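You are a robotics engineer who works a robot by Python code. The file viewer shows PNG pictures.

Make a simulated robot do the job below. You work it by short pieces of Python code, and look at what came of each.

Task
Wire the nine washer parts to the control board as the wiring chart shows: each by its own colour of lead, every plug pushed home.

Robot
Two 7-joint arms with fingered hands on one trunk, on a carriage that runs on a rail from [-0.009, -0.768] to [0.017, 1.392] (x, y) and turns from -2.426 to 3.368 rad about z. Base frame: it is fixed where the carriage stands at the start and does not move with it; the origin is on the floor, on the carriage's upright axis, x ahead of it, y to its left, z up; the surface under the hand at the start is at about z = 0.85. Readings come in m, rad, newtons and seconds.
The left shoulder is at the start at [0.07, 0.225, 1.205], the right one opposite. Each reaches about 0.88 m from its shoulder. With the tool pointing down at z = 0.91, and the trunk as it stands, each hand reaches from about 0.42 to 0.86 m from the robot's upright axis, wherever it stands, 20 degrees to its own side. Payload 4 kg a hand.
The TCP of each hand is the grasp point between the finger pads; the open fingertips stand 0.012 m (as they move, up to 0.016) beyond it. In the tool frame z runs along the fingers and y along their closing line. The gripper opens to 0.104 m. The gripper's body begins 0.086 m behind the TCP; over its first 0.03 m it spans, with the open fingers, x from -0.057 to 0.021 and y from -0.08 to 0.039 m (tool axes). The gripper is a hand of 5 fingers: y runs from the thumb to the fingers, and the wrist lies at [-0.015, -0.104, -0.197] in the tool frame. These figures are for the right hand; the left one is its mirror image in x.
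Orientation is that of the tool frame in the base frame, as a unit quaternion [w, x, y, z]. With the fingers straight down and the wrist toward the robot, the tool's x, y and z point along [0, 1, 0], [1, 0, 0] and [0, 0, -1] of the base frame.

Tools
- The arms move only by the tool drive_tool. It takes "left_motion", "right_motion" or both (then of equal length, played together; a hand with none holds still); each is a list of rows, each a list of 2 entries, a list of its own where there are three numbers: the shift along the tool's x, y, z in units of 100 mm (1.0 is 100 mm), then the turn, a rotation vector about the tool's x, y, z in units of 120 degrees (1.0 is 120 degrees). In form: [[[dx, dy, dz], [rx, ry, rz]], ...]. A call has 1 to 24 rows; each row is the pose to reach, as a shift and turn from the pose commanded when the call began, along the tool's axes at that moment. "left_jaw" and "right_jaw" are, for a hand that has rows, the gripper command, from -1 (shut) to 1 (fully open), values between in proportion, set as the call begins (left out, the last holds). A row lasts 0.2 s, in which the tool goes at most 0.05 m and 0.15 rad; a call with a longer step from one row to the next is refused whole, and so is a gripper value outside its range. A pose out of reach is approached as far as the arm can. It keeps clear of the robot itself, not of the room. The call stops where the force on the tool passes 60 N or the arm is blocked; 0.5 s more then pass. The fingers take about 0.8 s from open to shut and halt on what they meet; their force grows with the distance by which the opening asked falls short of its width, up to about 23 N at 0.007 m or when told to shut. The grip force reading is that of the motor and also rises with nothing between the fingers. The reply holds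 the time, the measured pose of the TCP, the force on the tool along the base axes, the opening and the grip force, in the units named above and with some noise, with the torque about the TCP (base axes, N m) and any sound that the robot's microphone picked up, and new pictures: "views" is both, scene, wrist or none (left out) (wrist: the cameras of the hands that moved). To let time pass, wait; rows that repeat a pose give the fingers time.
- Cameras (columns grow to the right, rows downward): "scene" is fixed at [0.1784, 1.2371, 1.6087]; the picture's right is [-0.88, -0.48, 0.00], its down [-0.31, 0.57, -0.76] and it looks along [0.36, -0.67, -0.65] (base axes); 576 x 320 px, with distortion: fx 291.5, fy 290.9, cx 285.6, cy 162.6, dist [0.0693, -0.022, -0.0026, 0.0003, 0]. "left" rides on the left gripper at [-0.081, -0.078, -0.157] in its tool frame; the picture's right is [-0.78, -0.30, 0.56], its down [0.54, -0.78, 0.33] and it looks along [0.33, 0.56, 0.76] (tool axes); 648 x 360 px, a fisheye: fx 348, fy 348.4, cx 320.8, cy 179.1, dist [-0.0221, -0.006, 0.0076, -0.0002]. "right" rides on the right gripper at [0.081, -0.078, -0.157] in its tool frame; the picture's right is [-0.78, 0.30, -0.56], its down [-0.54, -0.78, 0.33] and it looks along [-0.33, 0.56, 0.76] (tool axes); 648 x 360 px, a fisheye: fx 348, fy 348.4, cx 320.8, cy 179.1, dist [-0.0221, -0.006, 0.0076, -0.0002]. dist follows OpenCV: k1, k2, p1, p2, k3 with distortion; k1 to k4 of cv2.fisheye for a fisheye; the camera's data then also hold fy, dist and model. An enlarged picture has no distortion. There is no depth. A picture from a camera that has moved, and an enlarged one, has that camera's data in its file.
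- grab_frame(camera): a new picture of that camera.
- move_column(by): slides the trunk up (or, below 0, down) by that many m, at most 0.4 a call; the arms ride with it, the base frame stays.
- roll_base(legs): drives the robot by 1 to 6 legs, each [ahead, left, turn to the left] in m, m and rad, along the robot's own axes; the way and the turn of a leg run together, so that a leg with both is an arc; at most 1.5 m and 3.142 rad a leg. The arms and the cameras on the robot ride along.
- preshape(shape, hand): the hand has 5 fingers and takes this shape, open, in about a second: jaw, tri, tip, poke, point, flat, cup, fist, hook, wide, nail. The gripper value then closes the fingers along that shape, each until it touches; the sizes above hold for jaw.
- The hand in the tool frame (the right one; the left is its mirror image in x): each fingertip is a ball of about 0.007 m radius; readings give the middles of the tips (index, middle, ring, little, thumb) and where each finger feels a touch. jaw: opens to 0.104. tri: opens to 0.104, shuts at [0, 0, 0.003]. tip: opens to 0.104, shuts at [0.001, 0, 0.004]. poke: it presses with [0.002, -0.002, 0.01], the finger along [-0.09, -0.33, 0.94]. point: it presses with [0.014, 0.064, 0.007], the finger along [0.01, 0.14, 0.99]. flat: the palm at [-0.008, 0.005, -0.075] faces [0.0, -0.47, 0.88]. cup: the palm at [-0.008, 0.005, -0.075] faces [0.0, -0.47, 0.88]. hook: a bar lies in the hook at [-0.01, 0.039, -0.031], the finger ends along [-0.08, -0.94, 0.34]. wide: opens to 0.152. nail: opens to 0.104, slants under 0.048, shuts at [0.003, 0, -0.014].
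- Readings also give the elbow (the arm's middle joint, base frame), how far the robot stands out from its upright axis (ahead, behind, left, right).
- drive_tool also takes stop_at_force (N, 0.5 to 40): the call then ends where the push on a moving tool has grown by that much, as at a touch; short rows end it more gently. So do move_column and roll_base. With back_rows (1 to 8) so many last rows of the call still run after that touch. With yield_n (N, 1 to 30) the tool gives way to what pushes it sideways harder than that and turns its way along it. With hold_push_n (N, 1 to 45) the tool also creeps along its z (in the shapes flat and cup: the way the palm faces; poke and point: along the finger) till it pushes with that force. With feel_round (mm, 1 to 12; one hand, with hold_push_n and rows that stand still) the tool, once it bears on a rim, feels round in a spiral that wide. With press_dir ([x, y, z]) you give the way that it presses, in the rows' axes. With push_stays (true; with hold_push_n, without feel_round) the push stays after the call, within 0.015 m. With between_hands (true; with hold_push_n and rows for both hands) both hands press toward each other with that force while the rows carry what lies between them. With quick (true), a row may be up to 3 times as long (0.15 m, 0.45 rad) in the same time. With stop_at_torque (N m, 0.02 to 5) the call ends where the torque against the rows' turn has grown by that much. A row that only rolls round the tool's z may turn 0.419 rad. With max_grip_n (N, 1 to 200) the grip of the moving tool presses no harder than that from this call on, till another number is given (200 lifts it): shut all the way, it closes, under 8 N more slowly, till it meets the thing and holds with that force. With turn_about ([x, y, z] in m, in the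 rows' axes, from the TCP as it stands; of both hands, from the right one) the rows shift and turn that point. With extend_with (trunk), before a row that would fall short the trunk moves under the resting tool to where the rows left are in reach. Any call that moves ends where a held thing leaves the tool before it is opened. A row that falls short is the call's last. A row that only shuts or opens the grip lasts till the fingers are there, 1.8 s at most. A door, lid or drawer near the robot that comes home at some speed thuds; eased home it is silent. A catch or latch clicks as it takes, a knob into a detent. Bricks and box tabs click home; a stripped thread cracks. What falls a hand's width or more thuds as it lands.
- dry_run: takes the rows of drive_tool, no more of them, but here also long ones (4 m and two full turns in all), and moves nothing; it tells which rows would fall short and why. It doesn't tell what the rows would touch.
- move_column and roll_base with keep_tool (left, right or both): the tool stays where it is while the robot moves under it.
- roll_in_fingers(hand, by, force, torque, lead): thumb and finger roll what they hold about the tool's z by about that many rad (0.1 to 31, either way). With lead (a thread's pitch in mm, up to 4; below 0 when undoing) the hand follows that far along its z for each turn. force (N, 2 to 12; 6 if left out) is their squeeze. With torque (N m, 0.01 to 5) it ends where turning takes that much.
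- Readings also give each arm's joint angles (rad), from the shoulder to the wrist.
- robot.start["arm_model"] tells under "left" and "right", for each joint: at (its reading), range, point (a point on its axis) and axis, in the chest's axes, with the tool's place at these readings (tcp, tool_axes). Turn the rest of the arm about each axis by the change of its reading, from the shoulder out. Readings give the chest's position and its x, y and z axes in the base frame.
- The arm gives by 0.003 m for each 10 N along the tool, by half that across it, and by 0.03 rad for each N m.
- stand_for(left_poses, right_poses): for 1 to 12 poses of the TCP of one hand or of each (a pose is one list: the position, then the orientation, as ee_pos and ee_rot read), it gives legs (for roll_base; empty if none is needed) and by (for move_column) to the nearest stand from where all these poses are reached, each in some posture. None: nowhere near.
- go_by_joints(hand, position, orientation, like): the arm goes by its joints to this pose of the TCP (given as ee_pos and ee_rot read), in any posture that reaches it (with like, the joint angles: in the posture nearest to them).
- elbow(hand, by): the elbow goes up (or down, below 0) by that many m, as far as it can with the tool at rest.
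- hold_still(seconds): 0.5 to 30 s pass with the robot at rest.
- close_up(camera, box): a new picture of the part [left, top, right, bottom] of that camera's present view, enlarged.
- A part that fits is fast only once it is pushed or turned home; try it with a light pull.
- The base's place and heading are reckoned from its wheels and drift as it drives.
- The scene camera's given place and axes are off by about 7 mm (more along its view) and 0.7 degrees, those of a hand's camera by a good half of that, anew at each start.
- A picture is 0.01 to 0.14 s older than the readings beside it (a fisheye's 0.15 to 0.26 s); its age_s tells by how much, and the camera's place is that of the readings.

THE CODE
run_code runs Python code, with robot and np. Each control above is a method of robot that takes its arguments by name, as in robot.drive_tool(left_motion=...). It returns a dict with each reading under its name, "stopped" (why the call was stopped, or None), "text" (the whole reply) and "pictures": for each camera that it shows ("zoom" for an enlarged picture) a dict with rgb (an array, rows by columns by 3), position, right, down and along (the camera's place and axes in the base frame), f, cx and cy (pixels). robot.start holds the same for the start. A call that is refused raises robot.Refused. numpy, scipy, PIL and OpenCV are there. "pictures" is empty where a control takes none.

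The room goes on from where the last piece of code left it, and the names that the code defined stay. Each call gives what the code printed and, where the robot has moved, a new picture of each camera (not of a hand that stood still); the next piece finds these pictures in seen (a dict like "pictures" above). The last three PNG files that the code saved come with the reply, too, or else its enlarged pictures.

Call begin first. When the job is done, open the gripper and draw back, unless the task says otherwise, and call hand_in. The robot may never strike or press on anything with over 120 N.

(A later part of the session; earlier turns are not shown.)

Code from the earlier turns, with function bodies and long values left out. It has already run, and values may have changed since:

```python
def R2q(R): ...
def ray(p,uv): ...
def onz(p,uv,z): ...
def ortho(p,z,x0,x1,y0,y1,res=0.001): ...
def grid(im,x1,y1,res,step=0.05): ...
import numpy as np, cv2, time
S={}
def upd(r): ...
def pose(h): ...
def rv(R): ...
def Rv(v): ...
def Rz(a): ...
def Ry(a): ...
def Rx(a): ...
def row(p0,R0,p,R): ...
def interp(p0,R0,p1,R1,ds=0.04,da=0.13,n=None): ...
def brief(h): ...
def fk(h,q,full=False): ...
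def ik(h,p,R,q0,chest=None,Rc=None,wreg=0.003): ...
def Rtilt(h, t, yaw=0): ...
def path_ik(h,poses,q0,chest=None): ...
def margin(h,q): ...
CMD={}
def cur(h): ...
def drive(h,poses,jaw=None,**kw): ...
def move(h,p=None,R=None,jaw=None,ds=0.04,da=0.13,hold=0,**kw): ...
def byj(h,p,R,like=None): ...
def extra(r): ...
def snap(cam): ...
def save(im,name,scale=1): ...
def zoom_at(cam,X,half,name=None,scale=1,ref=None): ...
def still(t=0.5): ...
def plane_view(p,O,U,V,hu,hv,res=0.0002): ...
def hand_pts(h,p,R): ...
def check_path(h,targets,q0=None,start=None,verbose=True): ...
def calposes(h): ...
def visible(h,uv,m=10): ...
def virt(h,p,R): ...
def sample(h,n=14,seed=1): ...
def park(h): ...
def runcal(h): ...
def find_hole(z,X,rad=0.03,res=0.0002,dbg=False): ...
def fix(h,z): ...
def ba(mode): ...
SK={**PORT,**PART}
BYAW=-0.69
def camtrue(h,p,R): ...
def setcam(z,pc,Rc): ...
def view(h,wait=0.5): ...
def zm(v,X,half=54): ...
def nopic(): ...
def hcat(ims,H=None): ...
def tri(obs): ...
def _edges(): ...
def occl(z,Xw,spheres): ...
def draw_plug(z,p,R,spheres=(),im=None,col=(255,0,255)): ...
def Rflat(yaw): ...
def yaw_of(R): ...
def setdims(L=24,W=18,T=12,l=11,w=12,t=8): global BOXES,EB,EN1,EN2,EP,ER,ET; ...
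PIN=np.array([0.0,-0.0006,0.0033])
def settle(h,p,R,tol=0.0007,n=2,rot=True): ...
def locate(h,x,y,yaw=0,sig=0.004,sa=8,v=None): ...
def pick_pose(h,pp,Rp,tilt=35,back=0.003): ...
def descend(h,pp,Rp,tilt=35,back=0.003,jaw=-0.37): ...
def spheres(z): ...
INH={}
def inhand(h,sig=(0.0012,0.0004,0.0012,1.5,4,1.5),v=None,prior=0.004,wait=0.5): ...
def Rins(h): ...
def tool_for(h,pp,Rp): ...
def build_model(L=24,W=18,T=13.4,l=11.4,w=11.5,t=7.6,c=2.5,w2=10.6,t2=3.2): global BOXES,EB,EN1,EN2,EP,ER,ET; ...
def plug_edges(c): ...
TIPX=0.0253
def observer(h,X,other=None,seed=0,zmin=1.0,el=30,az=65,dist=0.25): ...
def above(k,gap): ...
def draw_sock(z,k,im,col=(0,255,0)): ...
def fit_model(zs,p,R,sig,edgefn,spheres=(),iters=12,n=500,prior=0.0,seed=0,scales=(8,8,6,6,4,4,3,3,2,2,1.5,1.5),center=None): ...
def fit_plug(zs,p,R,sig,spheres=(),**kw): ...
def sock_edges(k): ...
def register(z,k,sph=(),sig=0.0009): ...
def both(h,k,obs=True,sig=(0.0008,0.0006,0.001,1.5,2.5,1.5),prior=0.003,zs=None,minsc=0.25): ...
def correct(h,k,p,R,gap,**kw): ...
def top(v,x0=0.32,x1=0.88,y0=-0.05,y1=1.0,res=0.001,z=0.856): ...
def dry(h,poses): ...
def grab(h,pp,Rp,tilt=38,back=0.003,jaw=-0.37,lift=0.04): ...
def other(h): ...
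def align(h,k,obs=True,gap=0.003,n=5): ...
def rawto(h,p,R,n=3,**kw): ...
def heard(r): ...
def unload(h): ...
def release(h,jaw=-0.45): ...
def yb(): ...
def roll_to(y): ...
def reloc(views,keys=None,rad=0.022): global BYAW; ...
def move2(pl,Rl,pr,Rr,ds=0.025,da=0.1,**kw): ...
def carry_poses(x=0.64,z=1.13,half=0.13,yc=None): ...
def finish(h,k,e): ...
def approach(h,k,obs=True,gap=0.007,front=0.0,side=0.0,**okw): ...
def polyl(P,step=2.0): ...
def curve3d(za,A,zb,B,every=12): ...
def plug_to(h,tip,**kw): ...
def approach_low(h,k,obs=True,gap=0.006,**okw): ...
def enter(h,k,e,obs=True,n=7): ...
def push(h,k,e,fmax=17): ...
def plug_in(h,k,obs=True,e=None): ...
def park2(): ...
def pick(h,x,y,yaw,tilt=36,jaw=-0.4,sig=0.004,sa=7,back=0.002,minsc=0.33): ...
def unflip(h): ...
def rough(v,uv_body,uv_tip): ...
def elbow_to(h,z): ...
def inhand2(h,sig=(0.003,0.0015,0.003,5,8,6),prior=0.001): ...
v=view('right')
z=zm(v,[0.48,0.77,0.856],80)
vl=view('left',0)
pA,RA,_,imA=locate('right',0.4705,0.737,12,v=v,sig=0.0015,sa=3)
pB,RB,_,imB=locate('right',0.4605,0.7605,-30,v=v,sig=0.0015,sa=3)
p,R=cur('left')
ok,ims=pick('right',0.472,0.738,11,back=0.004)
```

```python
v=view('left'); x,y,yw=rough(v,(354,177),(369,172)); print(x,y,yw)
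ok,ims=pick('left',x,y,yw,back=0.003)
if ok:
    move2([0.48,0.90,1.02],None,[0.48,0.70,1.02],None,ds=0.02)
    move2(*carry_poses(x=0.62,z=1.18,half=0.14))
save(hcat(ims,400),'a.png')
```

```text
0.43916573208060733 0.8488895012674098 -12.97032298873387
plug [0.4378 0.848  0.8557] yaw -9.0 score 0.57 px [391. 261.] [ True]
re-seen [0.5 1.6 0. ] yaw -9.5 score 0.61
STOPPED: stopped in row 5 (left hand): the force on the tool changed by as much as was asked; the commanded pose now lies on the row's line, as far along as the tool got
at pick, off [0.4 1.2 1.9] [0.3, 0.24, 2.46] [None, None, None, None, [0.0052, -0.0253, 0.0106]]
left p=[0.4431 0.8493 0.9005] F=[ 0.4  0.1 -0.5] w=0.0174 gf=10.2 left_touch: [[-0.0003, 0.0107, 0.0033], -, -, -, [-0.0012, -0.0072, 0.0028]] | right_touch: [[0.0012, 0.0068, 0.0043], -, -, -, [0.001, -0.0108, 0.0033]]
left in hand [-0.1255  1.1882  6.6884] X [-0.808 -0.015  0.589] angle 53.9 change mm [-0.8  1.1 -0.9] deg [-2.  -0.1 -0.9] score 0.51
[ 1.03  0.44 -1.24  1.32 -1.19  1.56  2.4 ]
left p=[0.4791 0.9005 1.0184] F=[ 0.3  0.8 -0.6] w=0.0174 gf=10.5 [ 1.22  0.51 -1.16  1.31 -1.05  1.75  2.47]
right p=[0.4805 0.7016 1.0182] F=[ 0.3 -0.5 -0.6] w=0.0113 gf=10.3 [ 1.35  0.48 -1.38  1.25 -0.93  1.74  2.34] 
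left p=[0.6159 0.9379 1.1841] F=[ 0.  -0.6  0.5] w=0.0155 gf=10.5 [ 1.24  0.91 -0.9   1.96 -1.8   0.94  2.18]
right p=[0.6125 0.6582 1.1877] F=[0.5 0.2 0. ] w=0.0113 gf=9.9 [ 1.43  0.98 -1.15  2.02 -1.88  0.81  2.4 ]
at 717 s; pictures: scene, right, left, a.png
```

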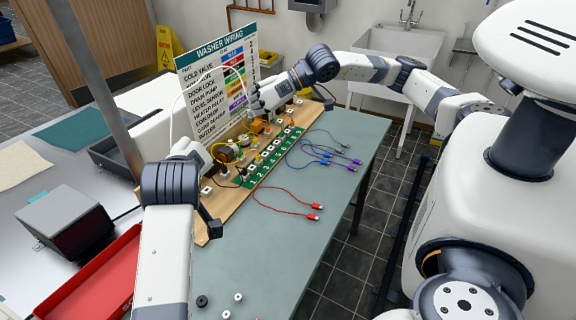

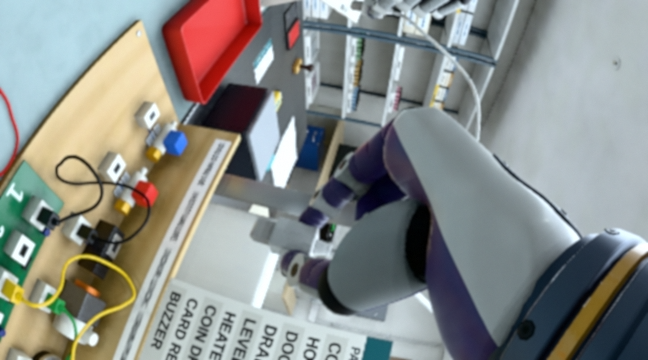

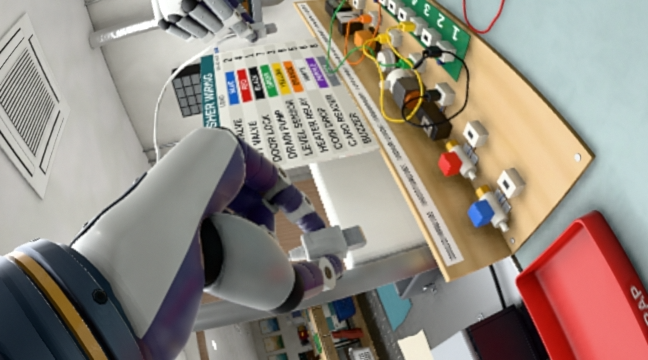

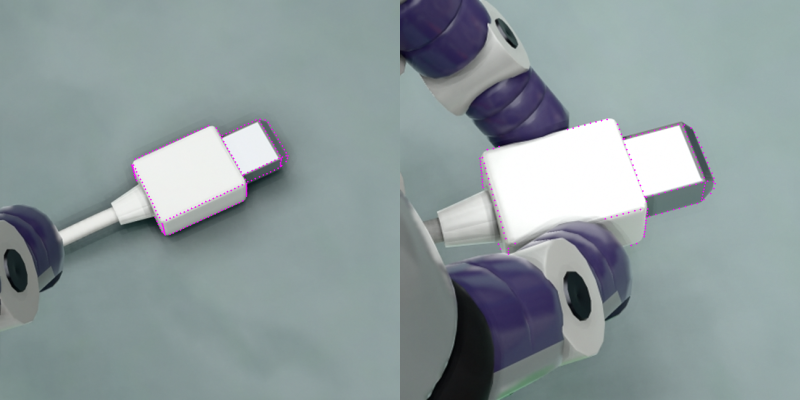

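```python
roll_to(0.36); move2(*carry_poses(x=0.68,z=1.08,half=0.14))
vl=view('left'); vr=view('right',0); reloc([vl,vr])
ims0=inhand2('right',sig=(0.001,0.0007,0.001,2,4,3),prior=0.003)
approach('right','coin',gap=0.009)
print(S['right_mean force'])
p,R,zs,ims=both('right','coin'); save(hcat(ims0[:1]+ims,500),'a.png')
```

```text
base [-0.0002, 0.3759, 0.002] None 
left p=[0.672  0.5163 1.0861] F=[-0.1 -0.1 -0.7] w=0.0155 gf=9.8 [ 1.1   0.8  -0.98  1.75 -1.85  0.76  1.99]
right p=[0.6715 0.2352 1.0858] F=[ 0.4 -0.2  0.1] w=0.0115 gf=10.0 [ 1.27  0.9  -1.24  1.79 -1.93  0.59  2.23] 
reloc n=10 shift mm [-0.1 -0.5] yaw -0.11 max resid 0.9
right a [ 3.1 -0.4  9.9] X [ 0.817 -0.039  0.576] Y [-0.011 -0.999 -0.053] angle 54.8 score 0.48
right in hand [ 3.1653 -0.0851 10.4422] X [ 0.815 -0.032  0.579] angle 54.6 change mm [ 0.4 -0.4 -0.4] deg [ 0.1  0.2 -0.4] score 0.52
right p=[0.7588 0.2462 0.927 ] F=[-0.3  0.3 -0.1] w=0.0114 gf=10.7 [1.044, 0.599, -1.21, 1.215, -1.475, 0.407, 1.428]
[-0.13, -0.19, -0.41]
  view 0 socket off [-0.3  0.9  0.3] score 0.61
  view 1 socket off [ 1.6  0.8 -0.1] score 0.41
right a [ 3.9 -1.2  8.1] angle 56.1 tip-socket mm [-1.1 -2.1  8.6] rot err [1.2 1.5 0.2] score 0.45
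at 732 s; pictures: scene, right, left, a.png
```

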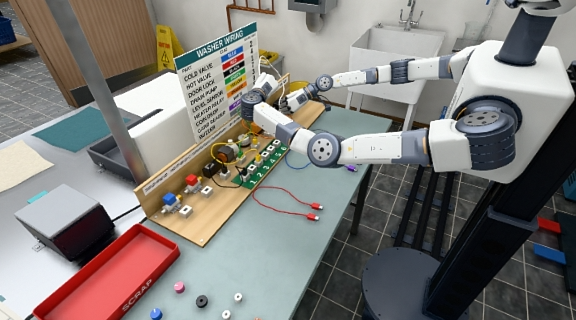

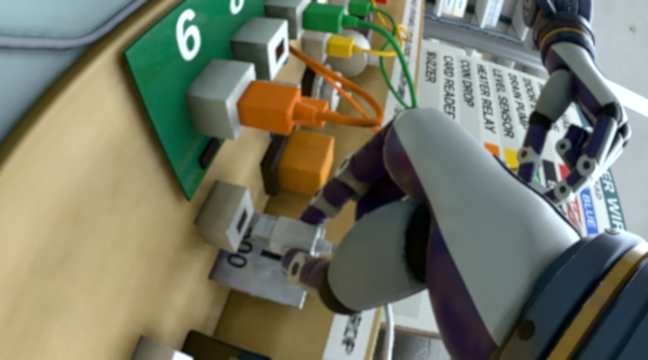

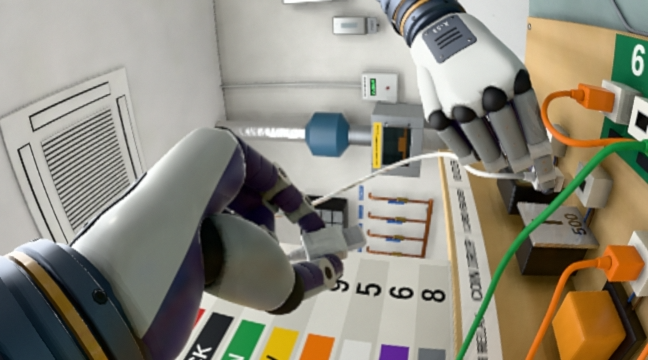

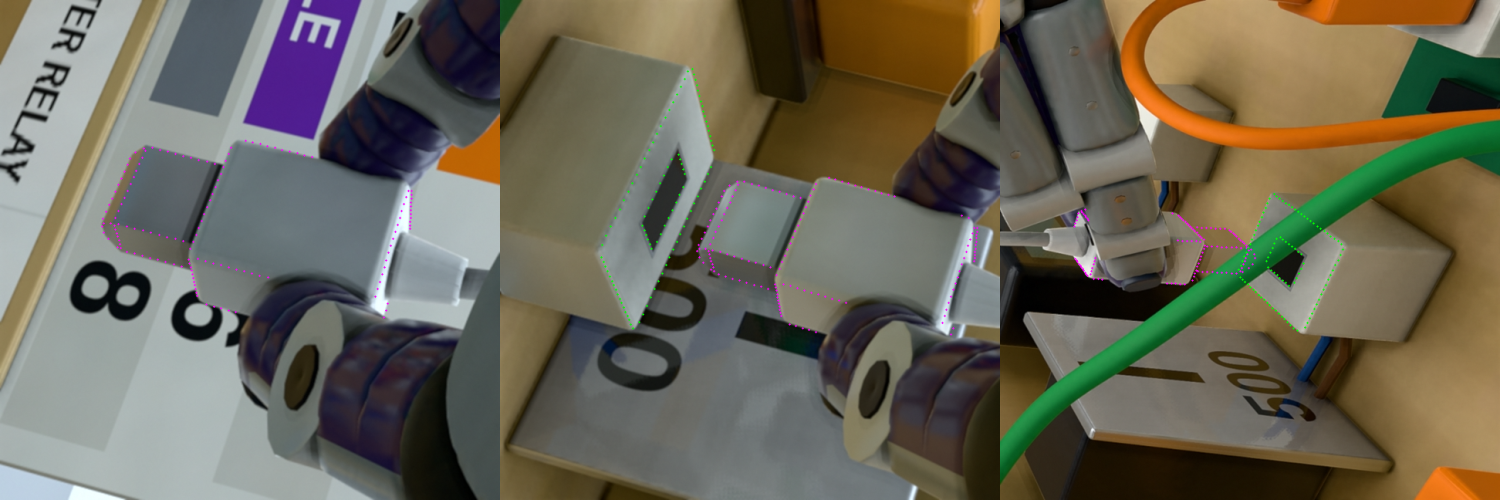

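```python
move('left',cur('left')[0]+[-0.03,0,0.012])
ok,e,ims=align('right','coin'); print(ok)
if ok: sn,ims=plug_in('right','coin',e=e)
save(hcat(ims,430),'a.png')
```

```text
view 0 socket off [-0.1 -0.1 -0.3] score 0.61
  view 1 socket off [ 0.5 -0.1  0.6] score 0.61
right a [ 3.9 -1.1  8.4] angle 56.5 tip-socket mm [-1.1 -1.6  8.7] rot err [0.9 2.  0.1] score 0.44
  view 0 socket off [-0.2  0.5  0.2] score 0.55
  view 1 socket off [ 0.6 -0.   0.5] score 0.53
right a [ 4.2 -2.1  8.9] angle 56.3 tip-socket mm [ 0.2 -2.8  2.6] rot err [-0.7  1.8  0.9] score 0.47
  view 0 socket off [-0.3  0.3 -0.5] score 0.56
  view 1 socket off [ 0.5 -0.1  0.6] score 0.56
right a [ 4.2 -2.1  8.9] angle 55.4 tip-socket mm [-0.3 -1.5  3.9] rot err [-1.   0.8  0.7] score 0.48
  view 0 socket off [-0.4  1.4  0.6] score 0.57
  view 1 socket off [ 0.6 -0.1  0.6] score 0.54
right a [ 4.2 -2.   9. ] angle 56.0 tip-socket mm [0.1 0.1 3.4] rot err [-1.1  1.4  0.5] score 0.46
True
  view 0 socket off [-0.2  0.8  0.4] score 0.52
  view 1 socket off [ 0.7 -0.   0.7] score 0.49
right a [ 3.2 -2.3  9.1] angle 54.7 tip-socket mm [1.5 0.1 1.2] rot err [-0.9  0.1  0.5] score 0.50
   F [0.28, 0.22, 0.52]
  view 0 socket off [-0.4  0.7 -0.3] score 0.43
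  view 1 socket off [0.4 0.1 0.2] score 0.32
right a [ 3.1 -2.5  9.3] angle 52.3 tip-socket mm [ 1.7 -1.  -1.5] rot err [-5.  -2.3  0.9] score 0.37
   F [0.26, 1.15, 1.84]
  view 0 socket off [-0.   0.1  0.1] score 0.44
  view 1 socket off [0.9 0.5 0.1] score 0.37
right a [ 2.5 -2.5  9.3] angle 51.5 tip-socket mm [ 1.7 -0.6 -2. ] rot err [-6.7 -3.1  2.7] score 0.37
   F [-0.12, 1.58, 3.77]
  view 0 socket off [-0.4  0.6 -0.5] score 0.43
  view 1 socket off [ 0.9  0.7 -0.2] score 0.27
right a [ 1.9 -2.2  9.9] angle 49.1 tip-socket mm [ 1.9 -0.4 -1.6] rot err [-7.1 -5.4  2. ] score 0.38
   F [0.51, 1.16, 2.56]
  view 0 socket off [-0.1  0.3 -0.1] score 0.44
  view 1 socket off [ 0.6  0.7 -0.6] score 0.20
right a [ 0.6 -2.  10.1] angle 49.4 tip-socket mm [ 1.7 -0.5 -1.9] rot err [-10.1  -5.2   2.6] score 0.41
   F [0.3, 2.69, 4.72]
  view 0 socket off [-0.2  0.5 -0. ] score 0.41
  view 1 socket off [1.  0.5 0.2] score 0.35
right a [ 1.  -2.3  9.6] angle 49.8 tip-socket mm [ 0.3 -1.3 -1.3] rot err [-10.5  -4.7   3.7] score 0.45
   F [0.8, 2.03, 2.53]
  view 0 socket off [-0.3  0.7 -0.2] score 0.43
  view 1 socket off [ 0.9  0.6 -0.1] score 0.26
right a [ 1.2 -2.5  9.3] angle 49.2 tip-socket mm [ 0.9 -0.9 -1.6] rot err [-10.7  -5.2   4.5] score 0.44
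   F [1.34, 0.99, 2.4]
NOT ENTERED
at 748 s; pictures: scene, right, left, a.png
```

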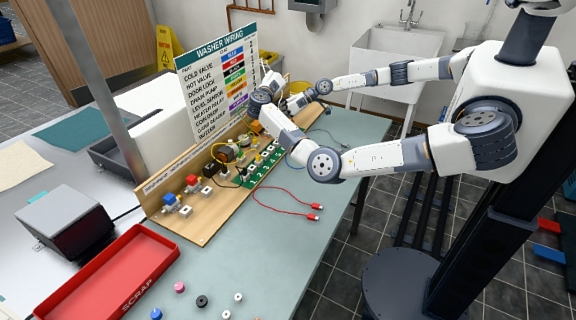

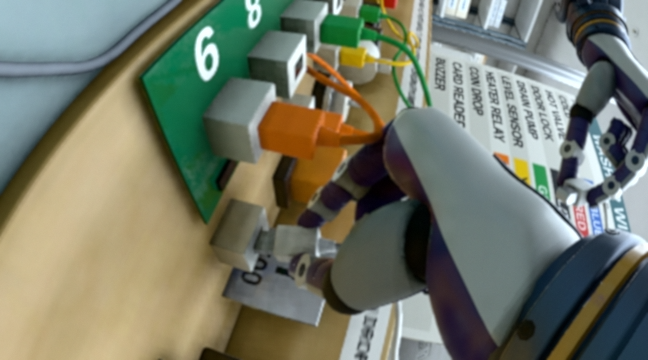

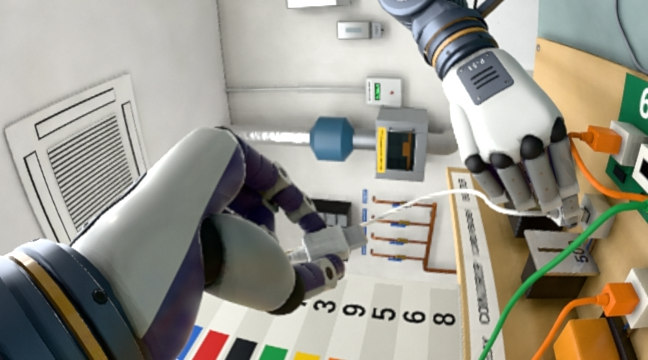

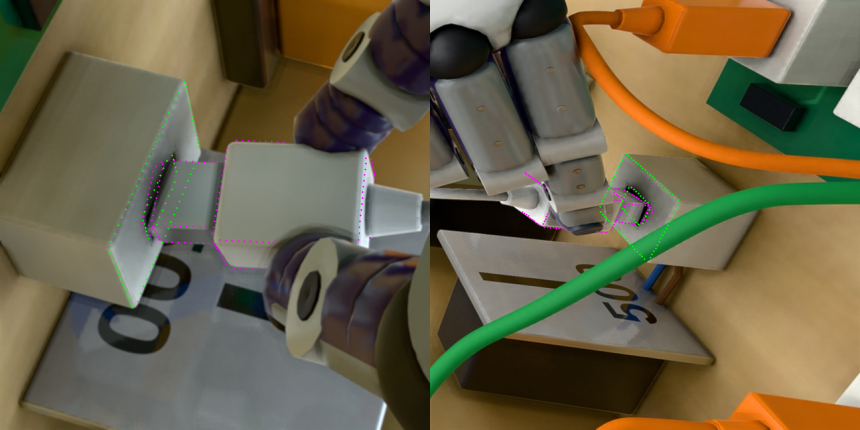

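```python
pc,Rc=cur('right'); rawto('right',pc+[0,0,0.008],Rc); print(S['right_mean force'])
move('left',cur('left')[0]+[-0.01,0,0.008])
p,R,zs,ims=both('right','coin',sig=(0.001,0.001,0.001,3,4,5),prior=0.002)
ok,e,ims=align('right','coin'); print(ok,S['right_touch']); save(hcat(ims,560),'a.png')
```

```text
[0.38, 0.0, -0.15]
  view 0 socket off [-0.5  0.7 -0.7] score 0.57
  view 1 socket off [ 0.1  0.6 -0.7] score 0.55
right a [ 1.7 -3.3  9.5] angle 53.1 tip-socket mm [-1.2  0.3  3.7] rot err [-6.4 -1.4  6.3] score 0.42
  view 0 socket off [-0.5  0.7 -0.7] score 0.59
  view 1 socket off [ 0.   0.7 -1. ] score 0.56
right a [ 1.7 -3.2  9.6] angle 53.3 tip-socket mm [-1.3  0.2  3.6] rot err [-6.5 -1.2  6.4] score 0.42
  view 0 socket off [-0.3  0.6 -0.2] score 0.55
  view 1 socket off [-0.2  0.4 -0.7] score 0.60
right a [ 1.9 -3.3  9.1] angle 52.9 tip-socket mm [-0.5 -0.5  4. ] rot err [-1.8 -0.6  2.4] score 0.43
True [[-0.0002, 0.0059, 0.0052], None, None, None, [-0.0013, -0.0122, 0.0037]]
at 753 s; pictures: scene, right, left, a.png
```

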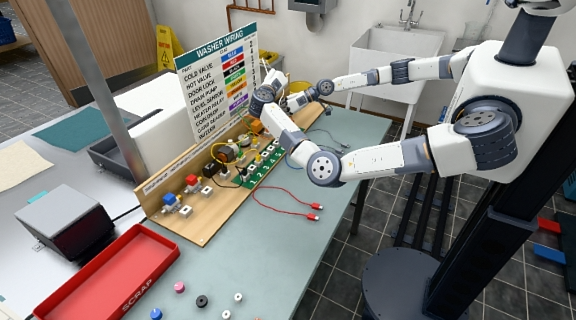

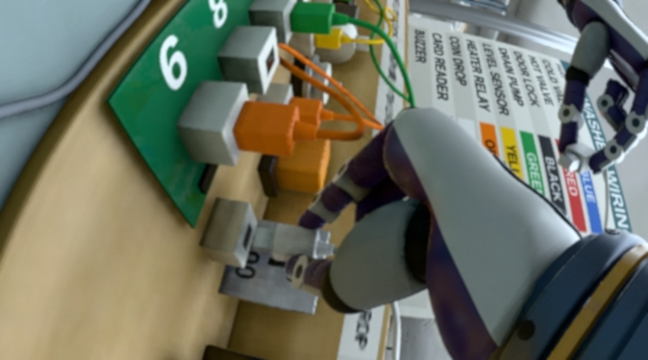

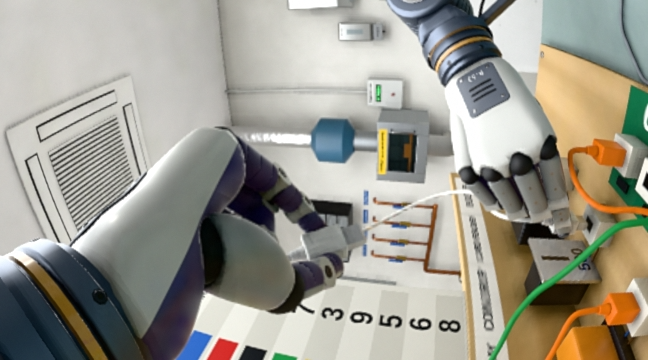

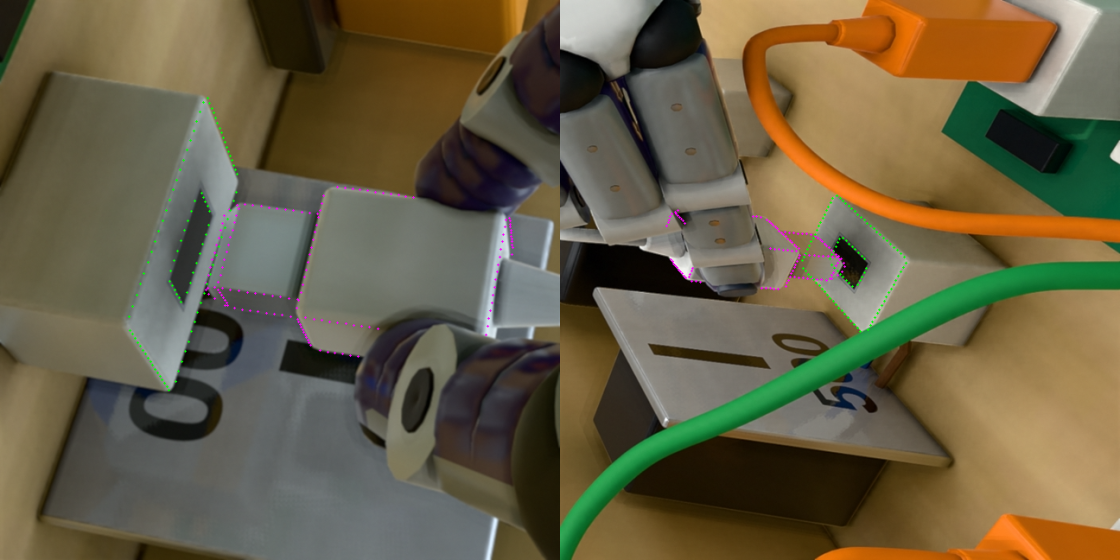

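```python
lib26=r'''
def enter(h,k,e,obs=True,n=10):
    ims=[]; w=np.zeros(3); F=np.zeros(3); stuck=0
    for i in range(n):
        pc,Rc=cur(h); lat=-np.array([e[0]*0.6,e[1]*0.7,0])
        if stuck>=2 or (np.abs(w).max()>6 and e[2]<0):
            print('   back off'); rawto(h,pc+[0,0,0.003-e[2]+0.0008*max(F[2],0)],Rc); ok,e,ims=align(h,k,obs); w=np.zeros(3); F=np.zeros(3); stuck=0; continue
        if e[2]>0.0015: dz=-(e[2]-0.0005)
        elif e[2]>-0.0012 and F[2]<1 and (abs(e[1])>0.0008 or abs(e[0])>0.0011): dz=0
        else:
            dz=-0.003
            if e[2]<-0.0005: lat*=0.5
        rawto(h,pc+lat+[0,0,dz],Rc,stop_at_force=6)
        p,R,zs,ims=both(h,k,obs,sig=(0.0007,0.0007,0.0008,1.5,2.5,2.5)); e0=e; e=p+R[:,0]*TIPX-SK[k]; w=np.degrees(rv(R@Rins(h).T))
        F=np.array(S[h+'_mean force']); print('   F',F)
        if e[2]<-0.0027: return True,e,ims
        stuck+=F[2]>2.5
    return False,e,ims
'''
exec(lib26)
sn,ims=plug_in('right','coin',e=e); save(hcat(ims,430),'a.png')
```

```text
view 0 socket off [-0.5  1.2 -0.2] score 0.48
  view 1 socket off [-0.   0.5 -0.8] score 0.48
right a [ 1.6 -3.1  9.8] angle 52.9 tip-socket mm [-0.3 -0.7  0.3] rot err [-2.  -0.7  1.3] score 0.49
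   F [-0.15  0.22 -0.44]
  view 0 socket off [-0.3  0.4 -0.5] score 0.49
  view 1 socket off [-0.3  0.6 -1.1] score 0.39
right a [ 1.3 -2.9 10.1] angle 52.3 tip-socket mm [ 0.9  0.3 -2.2] rot err [-2.7 -1.2  1.8] score 0.41
   F [ 0.27 -0.32  1.04]
  view 0 socket off [-0.5  1.2 -0.4] score 0.49
  view 1 socket off [-0.4  0.5 -1.1] score 0.35
right a [ 0.6 -2.8  9.9] angle 48.1 tip-socket mm [ 2.5  0.3 -3.7] rot err [-4.7 -5.1  2.6] score 0.35
   F [-0.26  0.61  2.55]
4.3mm [0.1 1.1 3.9] ; 5.3mm [-0.8  1.7  6.5] ; 6.3mm [-1.4  1.7  9.3] ; 8.3mm [-0.9  2.4 11.2] ; 9.9mm [-1.2  1.7 15.6] ; 10.0mm [-2.4  1.5 18.2] 
NO SNAP
at 763 s; pictures: scene, right, left, a.png
```

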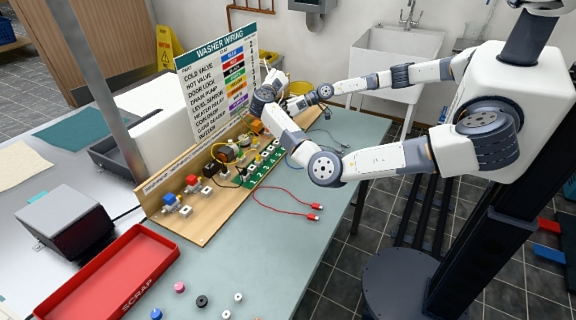

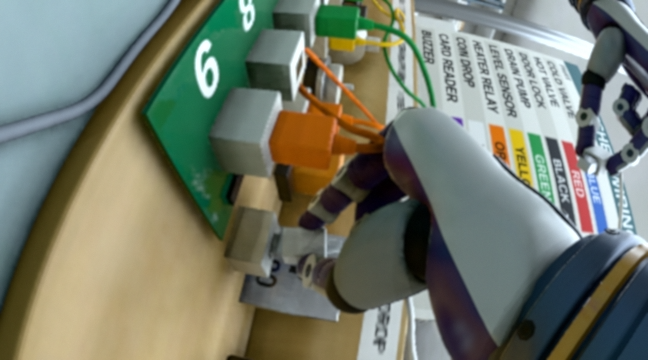

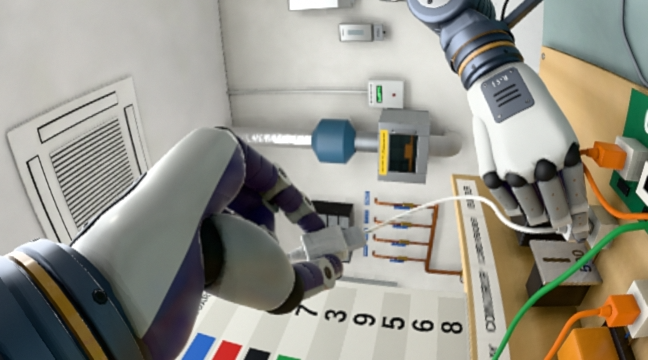

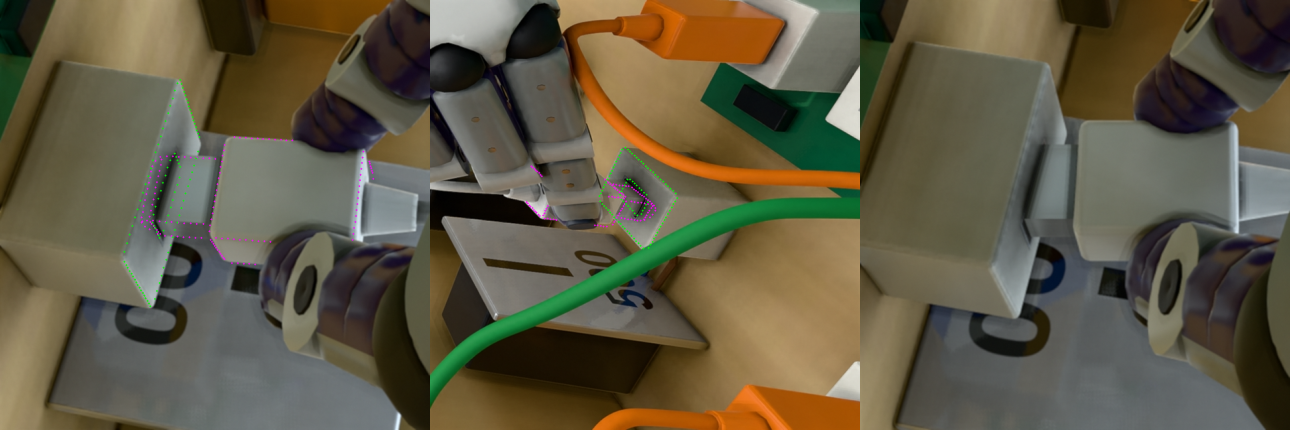

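```python
vl=view('left',0); zo=zm(vl,SK[9]+[0.01,0,0.035],54)
unload('right'); print(brief('right'),S['right_mean force'],S['right_touch'])
p,R,zs,ims=both('right','coin',sig=(0.0015,0.001,0.001,3,4,5),prior=0.002)
print('tool vs nominal',np.degrees(rv(pose('right')[1]@Rtilt('right',52,BYAW).T)))
save(hcat([zo['rgb']]+ims,520),'a.png')
```

```text
right p=[0.7556 0.2522 0.9083] F=[-0.5  3.7 -0.1] w=0.0017 gf=22.7 [0.32, 2.45, 1.21] [[0.0002, 0.0062, 0.0051], None, None, None, [-0.0055, -0.0099, 0.0026]]
  view 0 socket off [-0.3  0.9 -0.1] score 0.46
  view 1 socket off [0.3 0.1 0.1] score 0.30
right a [-0.9 -1.5  9.6] angle 48.6 tip-socket mm [ 2.5 -0.1 -6.1] rot err [-6.6 -4.4  2.1] score 0.32
tool vs nominal [ 6.672  -1.7906 -2.7017]
at 766 s; pictures: scene, left, a.png
```

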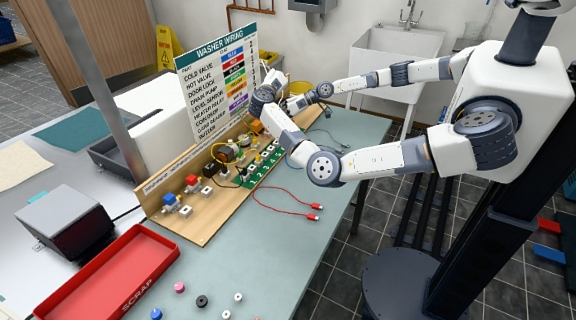

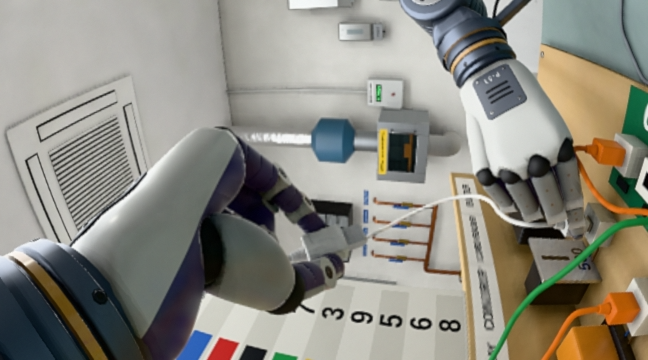

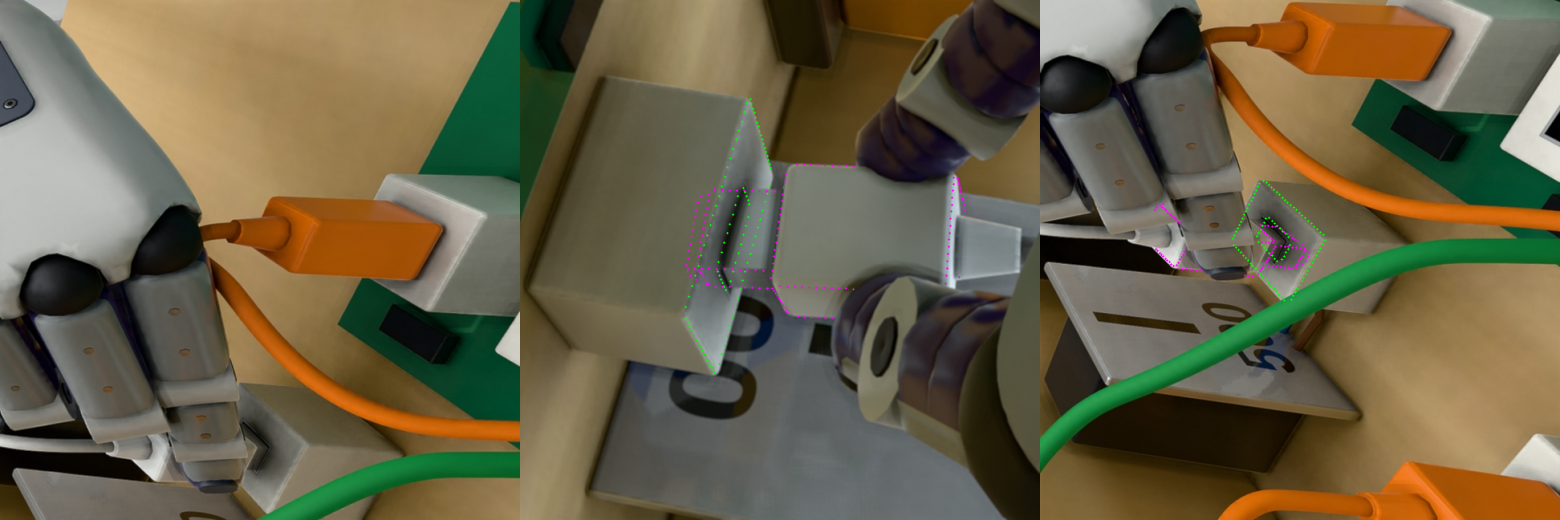

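```python
lib27=r'''
def regrip(h,k,depth,tilt=48,back=0.004,jaw=-0.42):
    rawto(h,*cur(h),n=4,**{h+'_jaw':jaw}); CMD.pop(h,None)
    pp=SK[k]+[0,0,TIPX-depth]; R=Rtilt(h,tilt,BYAW); p=pp+[-0.001,0,back]-R@PIN
    move(h,p,R,ds=0.004,da=0.05,stop_at_force=4)
    v,e=settle(h,p,R,n=2); pt,Rt=v['tp']; INH[h]=(Rt.T@(pp-pt),Rt.T@Rins(h)); print('regrip off',(e*1000).round(1),S[h+'_fingertips'][0],S[h+'_fingertips'][4])
    return both(h,k,sig=(0.001,0.001,0.001,2,3,3))
'''
exec(lib27)
p,R,zs,ims=regrip('right','coin',0.006); save(hcat(ims,520),'a.png')
```

```text
regrip off [ 0.3 -0.1 -0.5] [-0.001, 0.0228, 0.0037] [0.0009, -0.0231, 0.0026]
  view 0 socket off [-0.6  1.3 -0.2] score 0.36
  view 1 socket off [-0.4 -0.2 -0.1] score 0.34
right a [3.6 2.3 7.1] angle 44.6 tip-socket mm [ 1.4  0.2 -6.5] rot err [-3.6 -3.7 -0.1] score 0.35
at 772 s; pictures: scene, right, a.png
```

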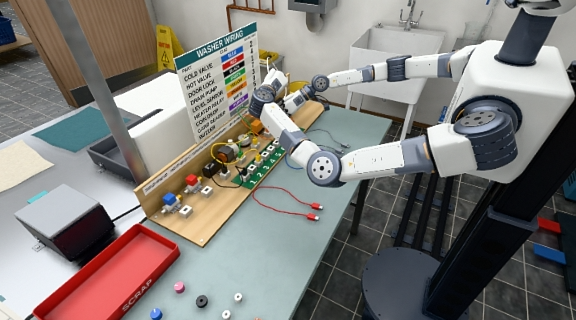

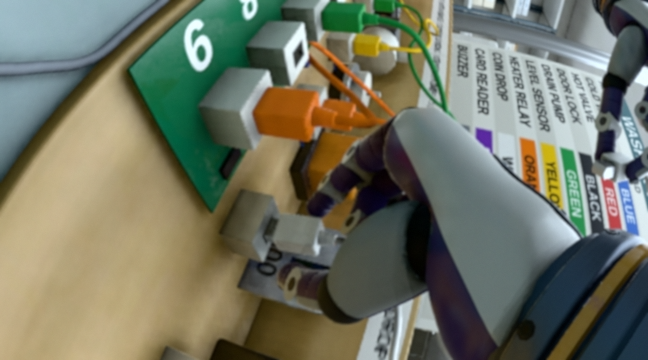

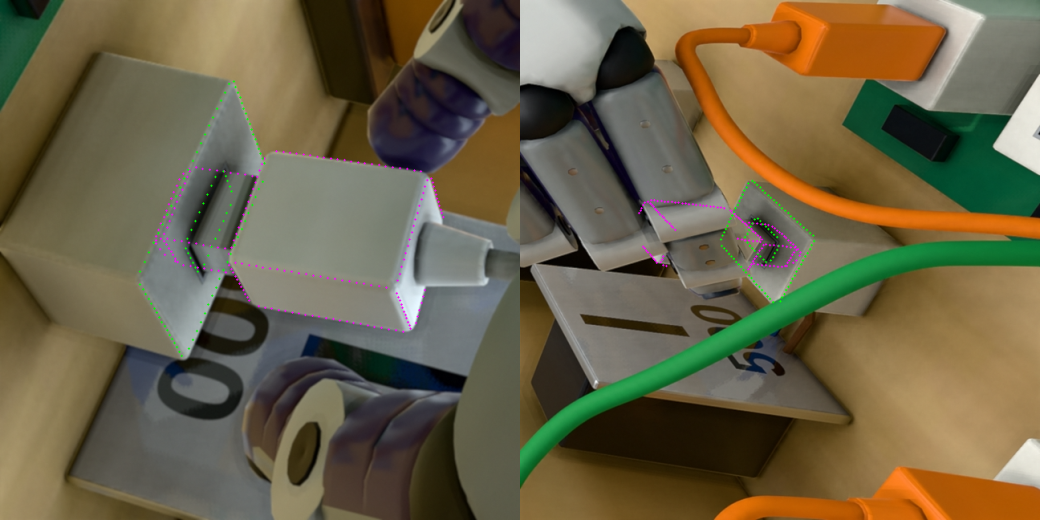

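```python
pc,Rc=cur('right'); rawto('right',pc+[0,0.001,-0.002],Rc); rawto('right',*cur('right'),n=5,right_jaw=-1); print(S['right_touch'],S['right_mean force'])
sn,im=finish('right','coin',np.array([0,0,-0.0065])); save(im,'a.png',0.7)
```

```text
[[0.0006, 0.0089, 0.0033], None, None, None, [0.0002, -0.0096, 0.0026]] [0.38, 0.36, 0.6]
8.0mm [1.1 0.8 4.1] ; 8.1mm [0.7 0.7 6.6] ; 9.3mm [0.7 0.3 9.1] ; 9.7mm [ 0.4  0.8 11.9] ; 12.1mm [-0.6  0.4 15.9] ; 12.7mm [-1.4 -0.2 17. ] ; 13.7mm [-1.5 -0.8 18.9] 
NO SNAP
at 781 s; pictures: scene, right, left, a.png
```

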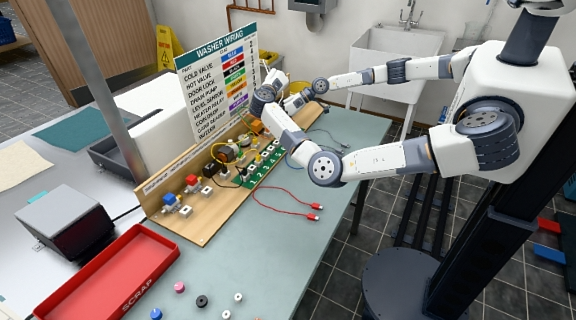

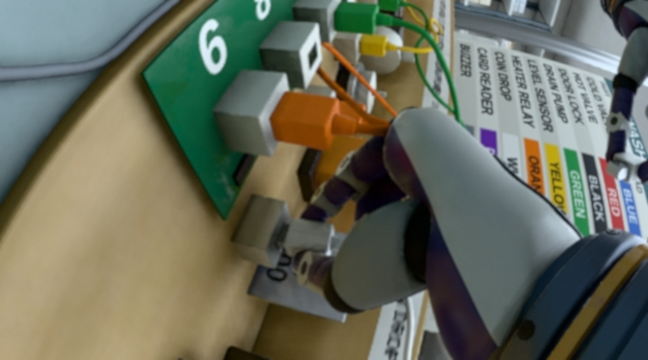

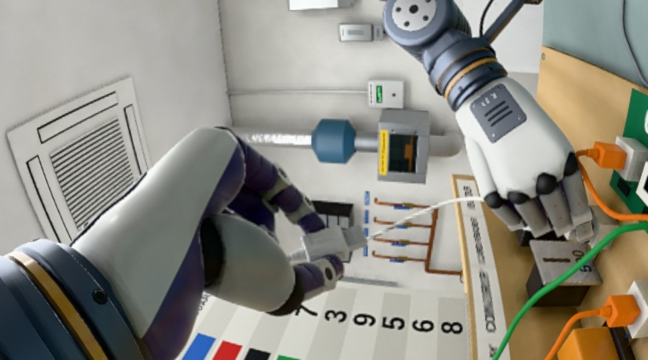

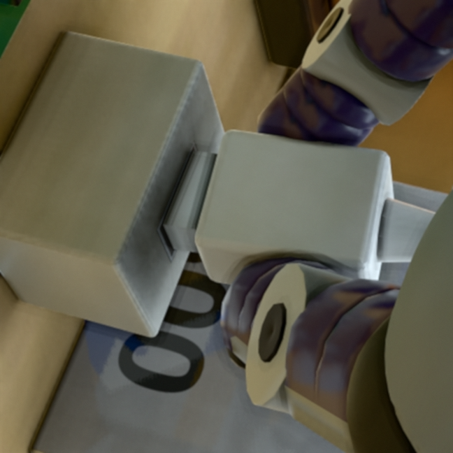

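```python
Ms=[];Fs=[]
for i in range(3):
    still(0.5); Ms.append(S['right_moment']); Fs.append(S['right_mean force'])
print(np.mean(Fs,0),np.mean(Ms,0),S['right_touch'])
vl=view('left',0); zo=zm(vl,SK[9]+[0.01,0,0.035],54); vr=view('right',0); z2=zm(vr,SK[9]+[0.0,0,0.035],54)
unload('right'); print(S['right_mean force'],S['right_moment'])
save(hcat([zo['rgb'],z2['rgb']],520),'a.png')
```

```text
[-1.5967 -0.64   19.27  ] [ 0.0967  0.1033 -0.1933] [[0.0009, 0.0087, 0.0032], None, None, None, [-0.0046, -0.009, 0.0015]]
[0.56, 0.4, 1.25] [0.0, 0.0, -0.08]
at 785 s; pictures: scene, a.png
```

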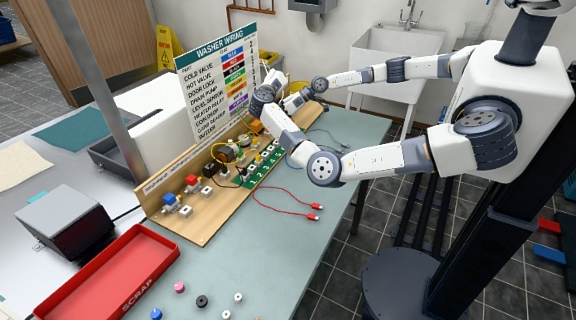

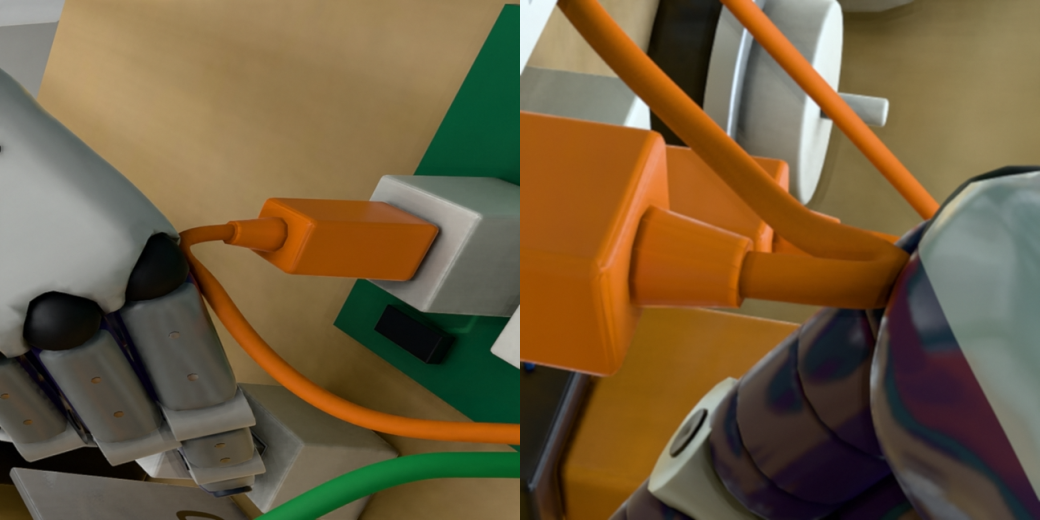

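```python
print(S['right_touch'])
p,R,zs,ims=regrip('right','coin',0.0085,tilt=48,back=0.005)
pc,Rc=cur('right'); a=INH['right'][0]
rawto('right',pc+[0,a[1]*0.6,0],Rc); rawto('right',*cur('right'),n=5,right_jaw=-1); print(S['right_touch'],S['right_mean force'],S['right_moment'])
pc,Rc=cur('right'); d=0; w=np.zeros(3); sn=False
for i in range(12):
    F=np.array(S['right_mean force']); M=np.array(S['right_moment'])
    if F[2]<15: d+=0.0025
    if i: w+=np.clip(M*[0.2,0,0.3],-0.04,0.04)*(np.abs(M)>0.04)
    r=rawto('right',pc-[0,0,d],Rv(w)@Rc,n=3,stop_at_force=12)
    T=S['right_touch']; print('%.1f'%(d*1000),np.degrees(w).round(1),S['right_mean force'],S['right_moment'],T[0],T[4],heard(r))
    if 'snap' in heard(r): sn=True; break
    if r['stopped'] or S['right_mean force'][2]>20 or np.abs(w).max()>0.25: break
v=view('right'); save(hcat([ims[0],zm(v,SK['coin']+[0,0,0.008],54)['rgb']],500),'a.png')
```

```text
[[0.001, 0.0093, 0.0037], None, None, None, [-0.0023, -0.0095, 0.0029]]
regrip off [0.6 0.5 0.9] [0.0001, 0.0227, 0.004] [-0.0005, -0.0234, 0.0032]
  view 0 socket off [-0.6  0.6 -0.9] score 0.37
  view 1 socket off [ 0.5  0.8 -0.7] score 0.33
right a [2.7 1.8 7.3] angle 45.9 tip-socket mm [ 1.2 -0.2 -8.1] rot err [-3.5 -2.3  0.6] score 0.32
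[[0.0011, 0.0084, 0.0039], None, None, None, [0.0005, -0.0094, 0.0033]] [0.28, 0.51, 0.11] [0.01, -0.02, -0.01]
2.5 [0. 0. 0.] [-0.48, 0.59, 2.14] [0.02, -0.01, -0.01] [-0.0003, 0.0096, 0.0043] [0.0004, -0.0086, 0.0036] 
5.0 [0. 0. 0.] [-0.06, 0.23, 5.42] [0.0, -0.02, -0.03] [0.0002, 0.0085, 0.0035] [-0.0013, -0.0094, 0.0034] 
7.5 [0. 0. 0.] [-0.93, -0.1, 8.99] [0.03, -0.03, -0.02] [0.0001, 0.0094, 0.0038] [-0.0017, -0.0089, 0.0026] 
10.0 [0. 0. 0.] [-0.72, 0.63, 11.81] [0.06, -0.02, -0.09] [0.0001, 0.0087, 0.0047] [-0.0016, -0.0091, 0.0014] 
12.5 [ 0.7  0.  -1.5] [-0.36, -0.7, 14.72] [0.05, -0.04, -0.06] [-0.0001, 0.0098, 0.0036] [-0.0029, -0.0085, 0.0014] 
15.0 [ 1.3  0.  -2.6] [-1.57, -0.37, 15.75] [0.11, -0.04, -0.03] [-0.0005, 0.0101, 0.0033] [-0.0029, -0.0087, 0.0022] 
15.0 [ 2.5  0.  -2.6] [-1.8, 0.1, 15.32] [0.07, -0.02, 0.0] [-0.0003, 0.0084, 0.0038] [-0.0032, -0.0095, 0.0023] 
15.0 [ 3.3  0.  -2.6] [-1.47, -0.53, 15.31] [0.06, -0.03, -0.08] [0.0002, 0.0083, 0.0046] [-0.0046, -0.0086, 0.0008] 
15.0 [ 4.  0. -4.] [-1.69, -0.82, 15.17] [0.01, -0.07, -0.04] [-0.0002, 0.009, 0.0041] [-0.0037, -0.0095, 0.0016] 
15.0 [ 4.  0. -4.] [-1.84, -0.98, 14.68] [0.05, -0.04, -0.05] [0.0005, 0.0087, 0.004] [-0.0041, -0.0085, 0.0023] 
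17.5 [ 4.6  0.  -4.8] [-2.09, -0.38, 16.87] [0.03, -0.05, -0.08] [0.0001, 0.0086, 0.0045] [-0.0055, -0.0082, 0.0022] 
17.5 [ 4.6  0.  -6.2] [-1.77, -0.52, 15.61] [0.08, -0.01, 0.01] [-0.0003, 0.0087, 0.0041] [-0.0049, -0.0083, 0.0021]
at 803 s; pictures: scene, right, a.png
```

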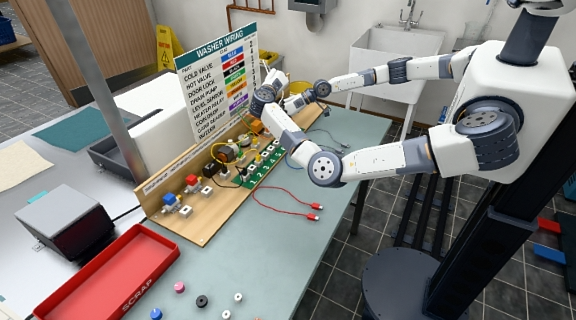

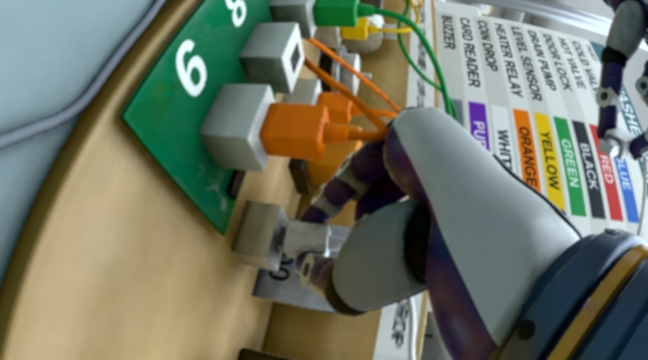

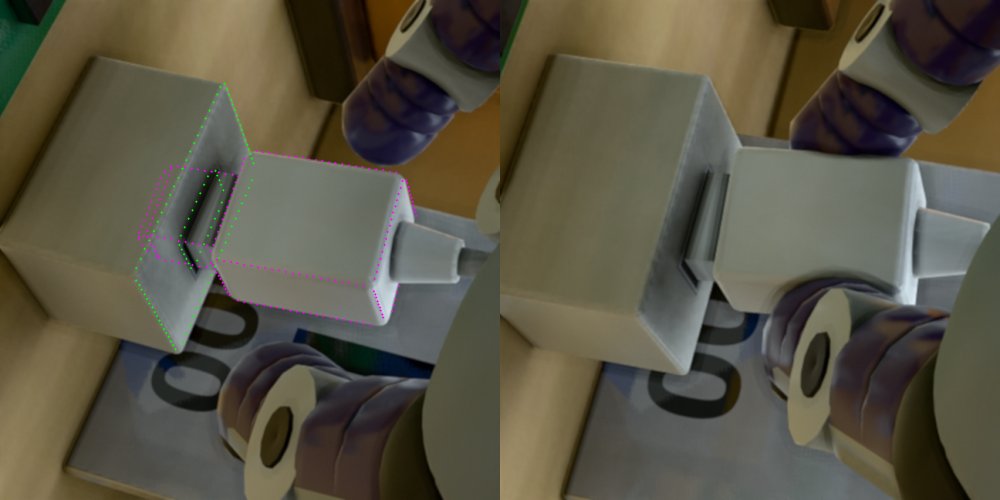

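```python
unload('right')
p,R,zs,ims=regrip('right','coin',0.009,tilt=30,back=0.003)
pc,Rc=cur('right'); a=INH['right'][0]
rawto('right',pc+[0,a[1]*0.4,0],Rc); rawto('right',*cur('right'),n=5,right_jaw=-1); print(S['right_touch'],S['right_mean force'],S['right_moment'])
def push2(h,fmax=24,n=14):
    pc,Rc=cur(h); d=0; lat=np.zeros(3)
    for i in range(n):
        F=np.array(S[h+'_mean force']); d+=0.002; lat[:2]+=np.clip(F[:2]*0.0003,-0.0006,0.0006)*(np.abs(F[:2])>0.7)
        r=rawto(h,pc+lat-[0,0,d],Rc,n=3,stop_at_force=12)
        T=S[h+'_touch']; print('%.1f'%(d*1000),'z %.4f'%pose(h)[0][2],S[h+'_mean force'],S[h+'_moment'],T[0],T[4],heard(r))
        if 'snap' in heard(r): return True
        if r['stopped'] or S[h+'_mean force'][2]>fmax: return False
    return False
sn=push2('right')
v=view('right'); save(hcat([ims[0],zm(v,SK['coin']+[0,0,0.008],54)['rgb']],500),'a.png')
```

```text
regrip off [1.1 0.3 1.1] [-0.0002, 0.023, 0.0036] [-0.0012, -0.0234, 0.003]
  view 0 socket off [-0.8  0.7 -0.5] score 0.39
  view 1 socket off [ 0.5  0.3 -0. ] score 0.35
right a [-0.3  1.   5.8] angle 30.0 tip-socket mm [ 0.1  0.1 -8.6] rot err [-1.2  0.  -1. ] score 0.31
[[-0.0004, 0.0096, 0.004], None, None, None, [0.0003, -0.0085, 0.0028]] [-0.01, 0.48, 0.06] [0.01, 0.04, 0.02]
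2.0 z 0.9059 [-0.65, 0.81, 2.28] [0.06, 0.01, 0.01] [0.0005, 0.0092, 0.004] [0.0005, -0.0084, 0.0024] 
4.0 z 0.9047 [-0.4, -0.44, 5.37] [0.0, -0.01, -0.03] [-0.0007, 0.0094, 0.0037] [-0.0007, -0.0095, 0.0033] 
6.0 z 0.9045 [-0.86, -0.39, 6.61] [0.0, 0.02, 0.0] [0.0002, 0.0092, 0.0045] [-0.0004, -0.0085, 0.0032] 
8.0 z 0.9044 [-1.6, 0.38, 8.27] [0.0, 0.03, -0.02] [0.0, 0.0091, 0.0039] [-0.0008, -0.0088, 0.0035] 
10.0 z 0.9048 [-1.35, -0.6, 11.4] [0.0, -0.01, -0.05] [0.0004, 0.0091, 0.0044] [-0.0009, -0.0091, 0.003] 
12.0 z 0.9022 [-1.32, -1.27, 10.98] [0.01, -0.01, 0.03] [0.0006, 0.0093, 0.0036] [0.0006, -0.01, 0.0035] heard: snap
at 821 s; pictures: scene, right, a.png
```

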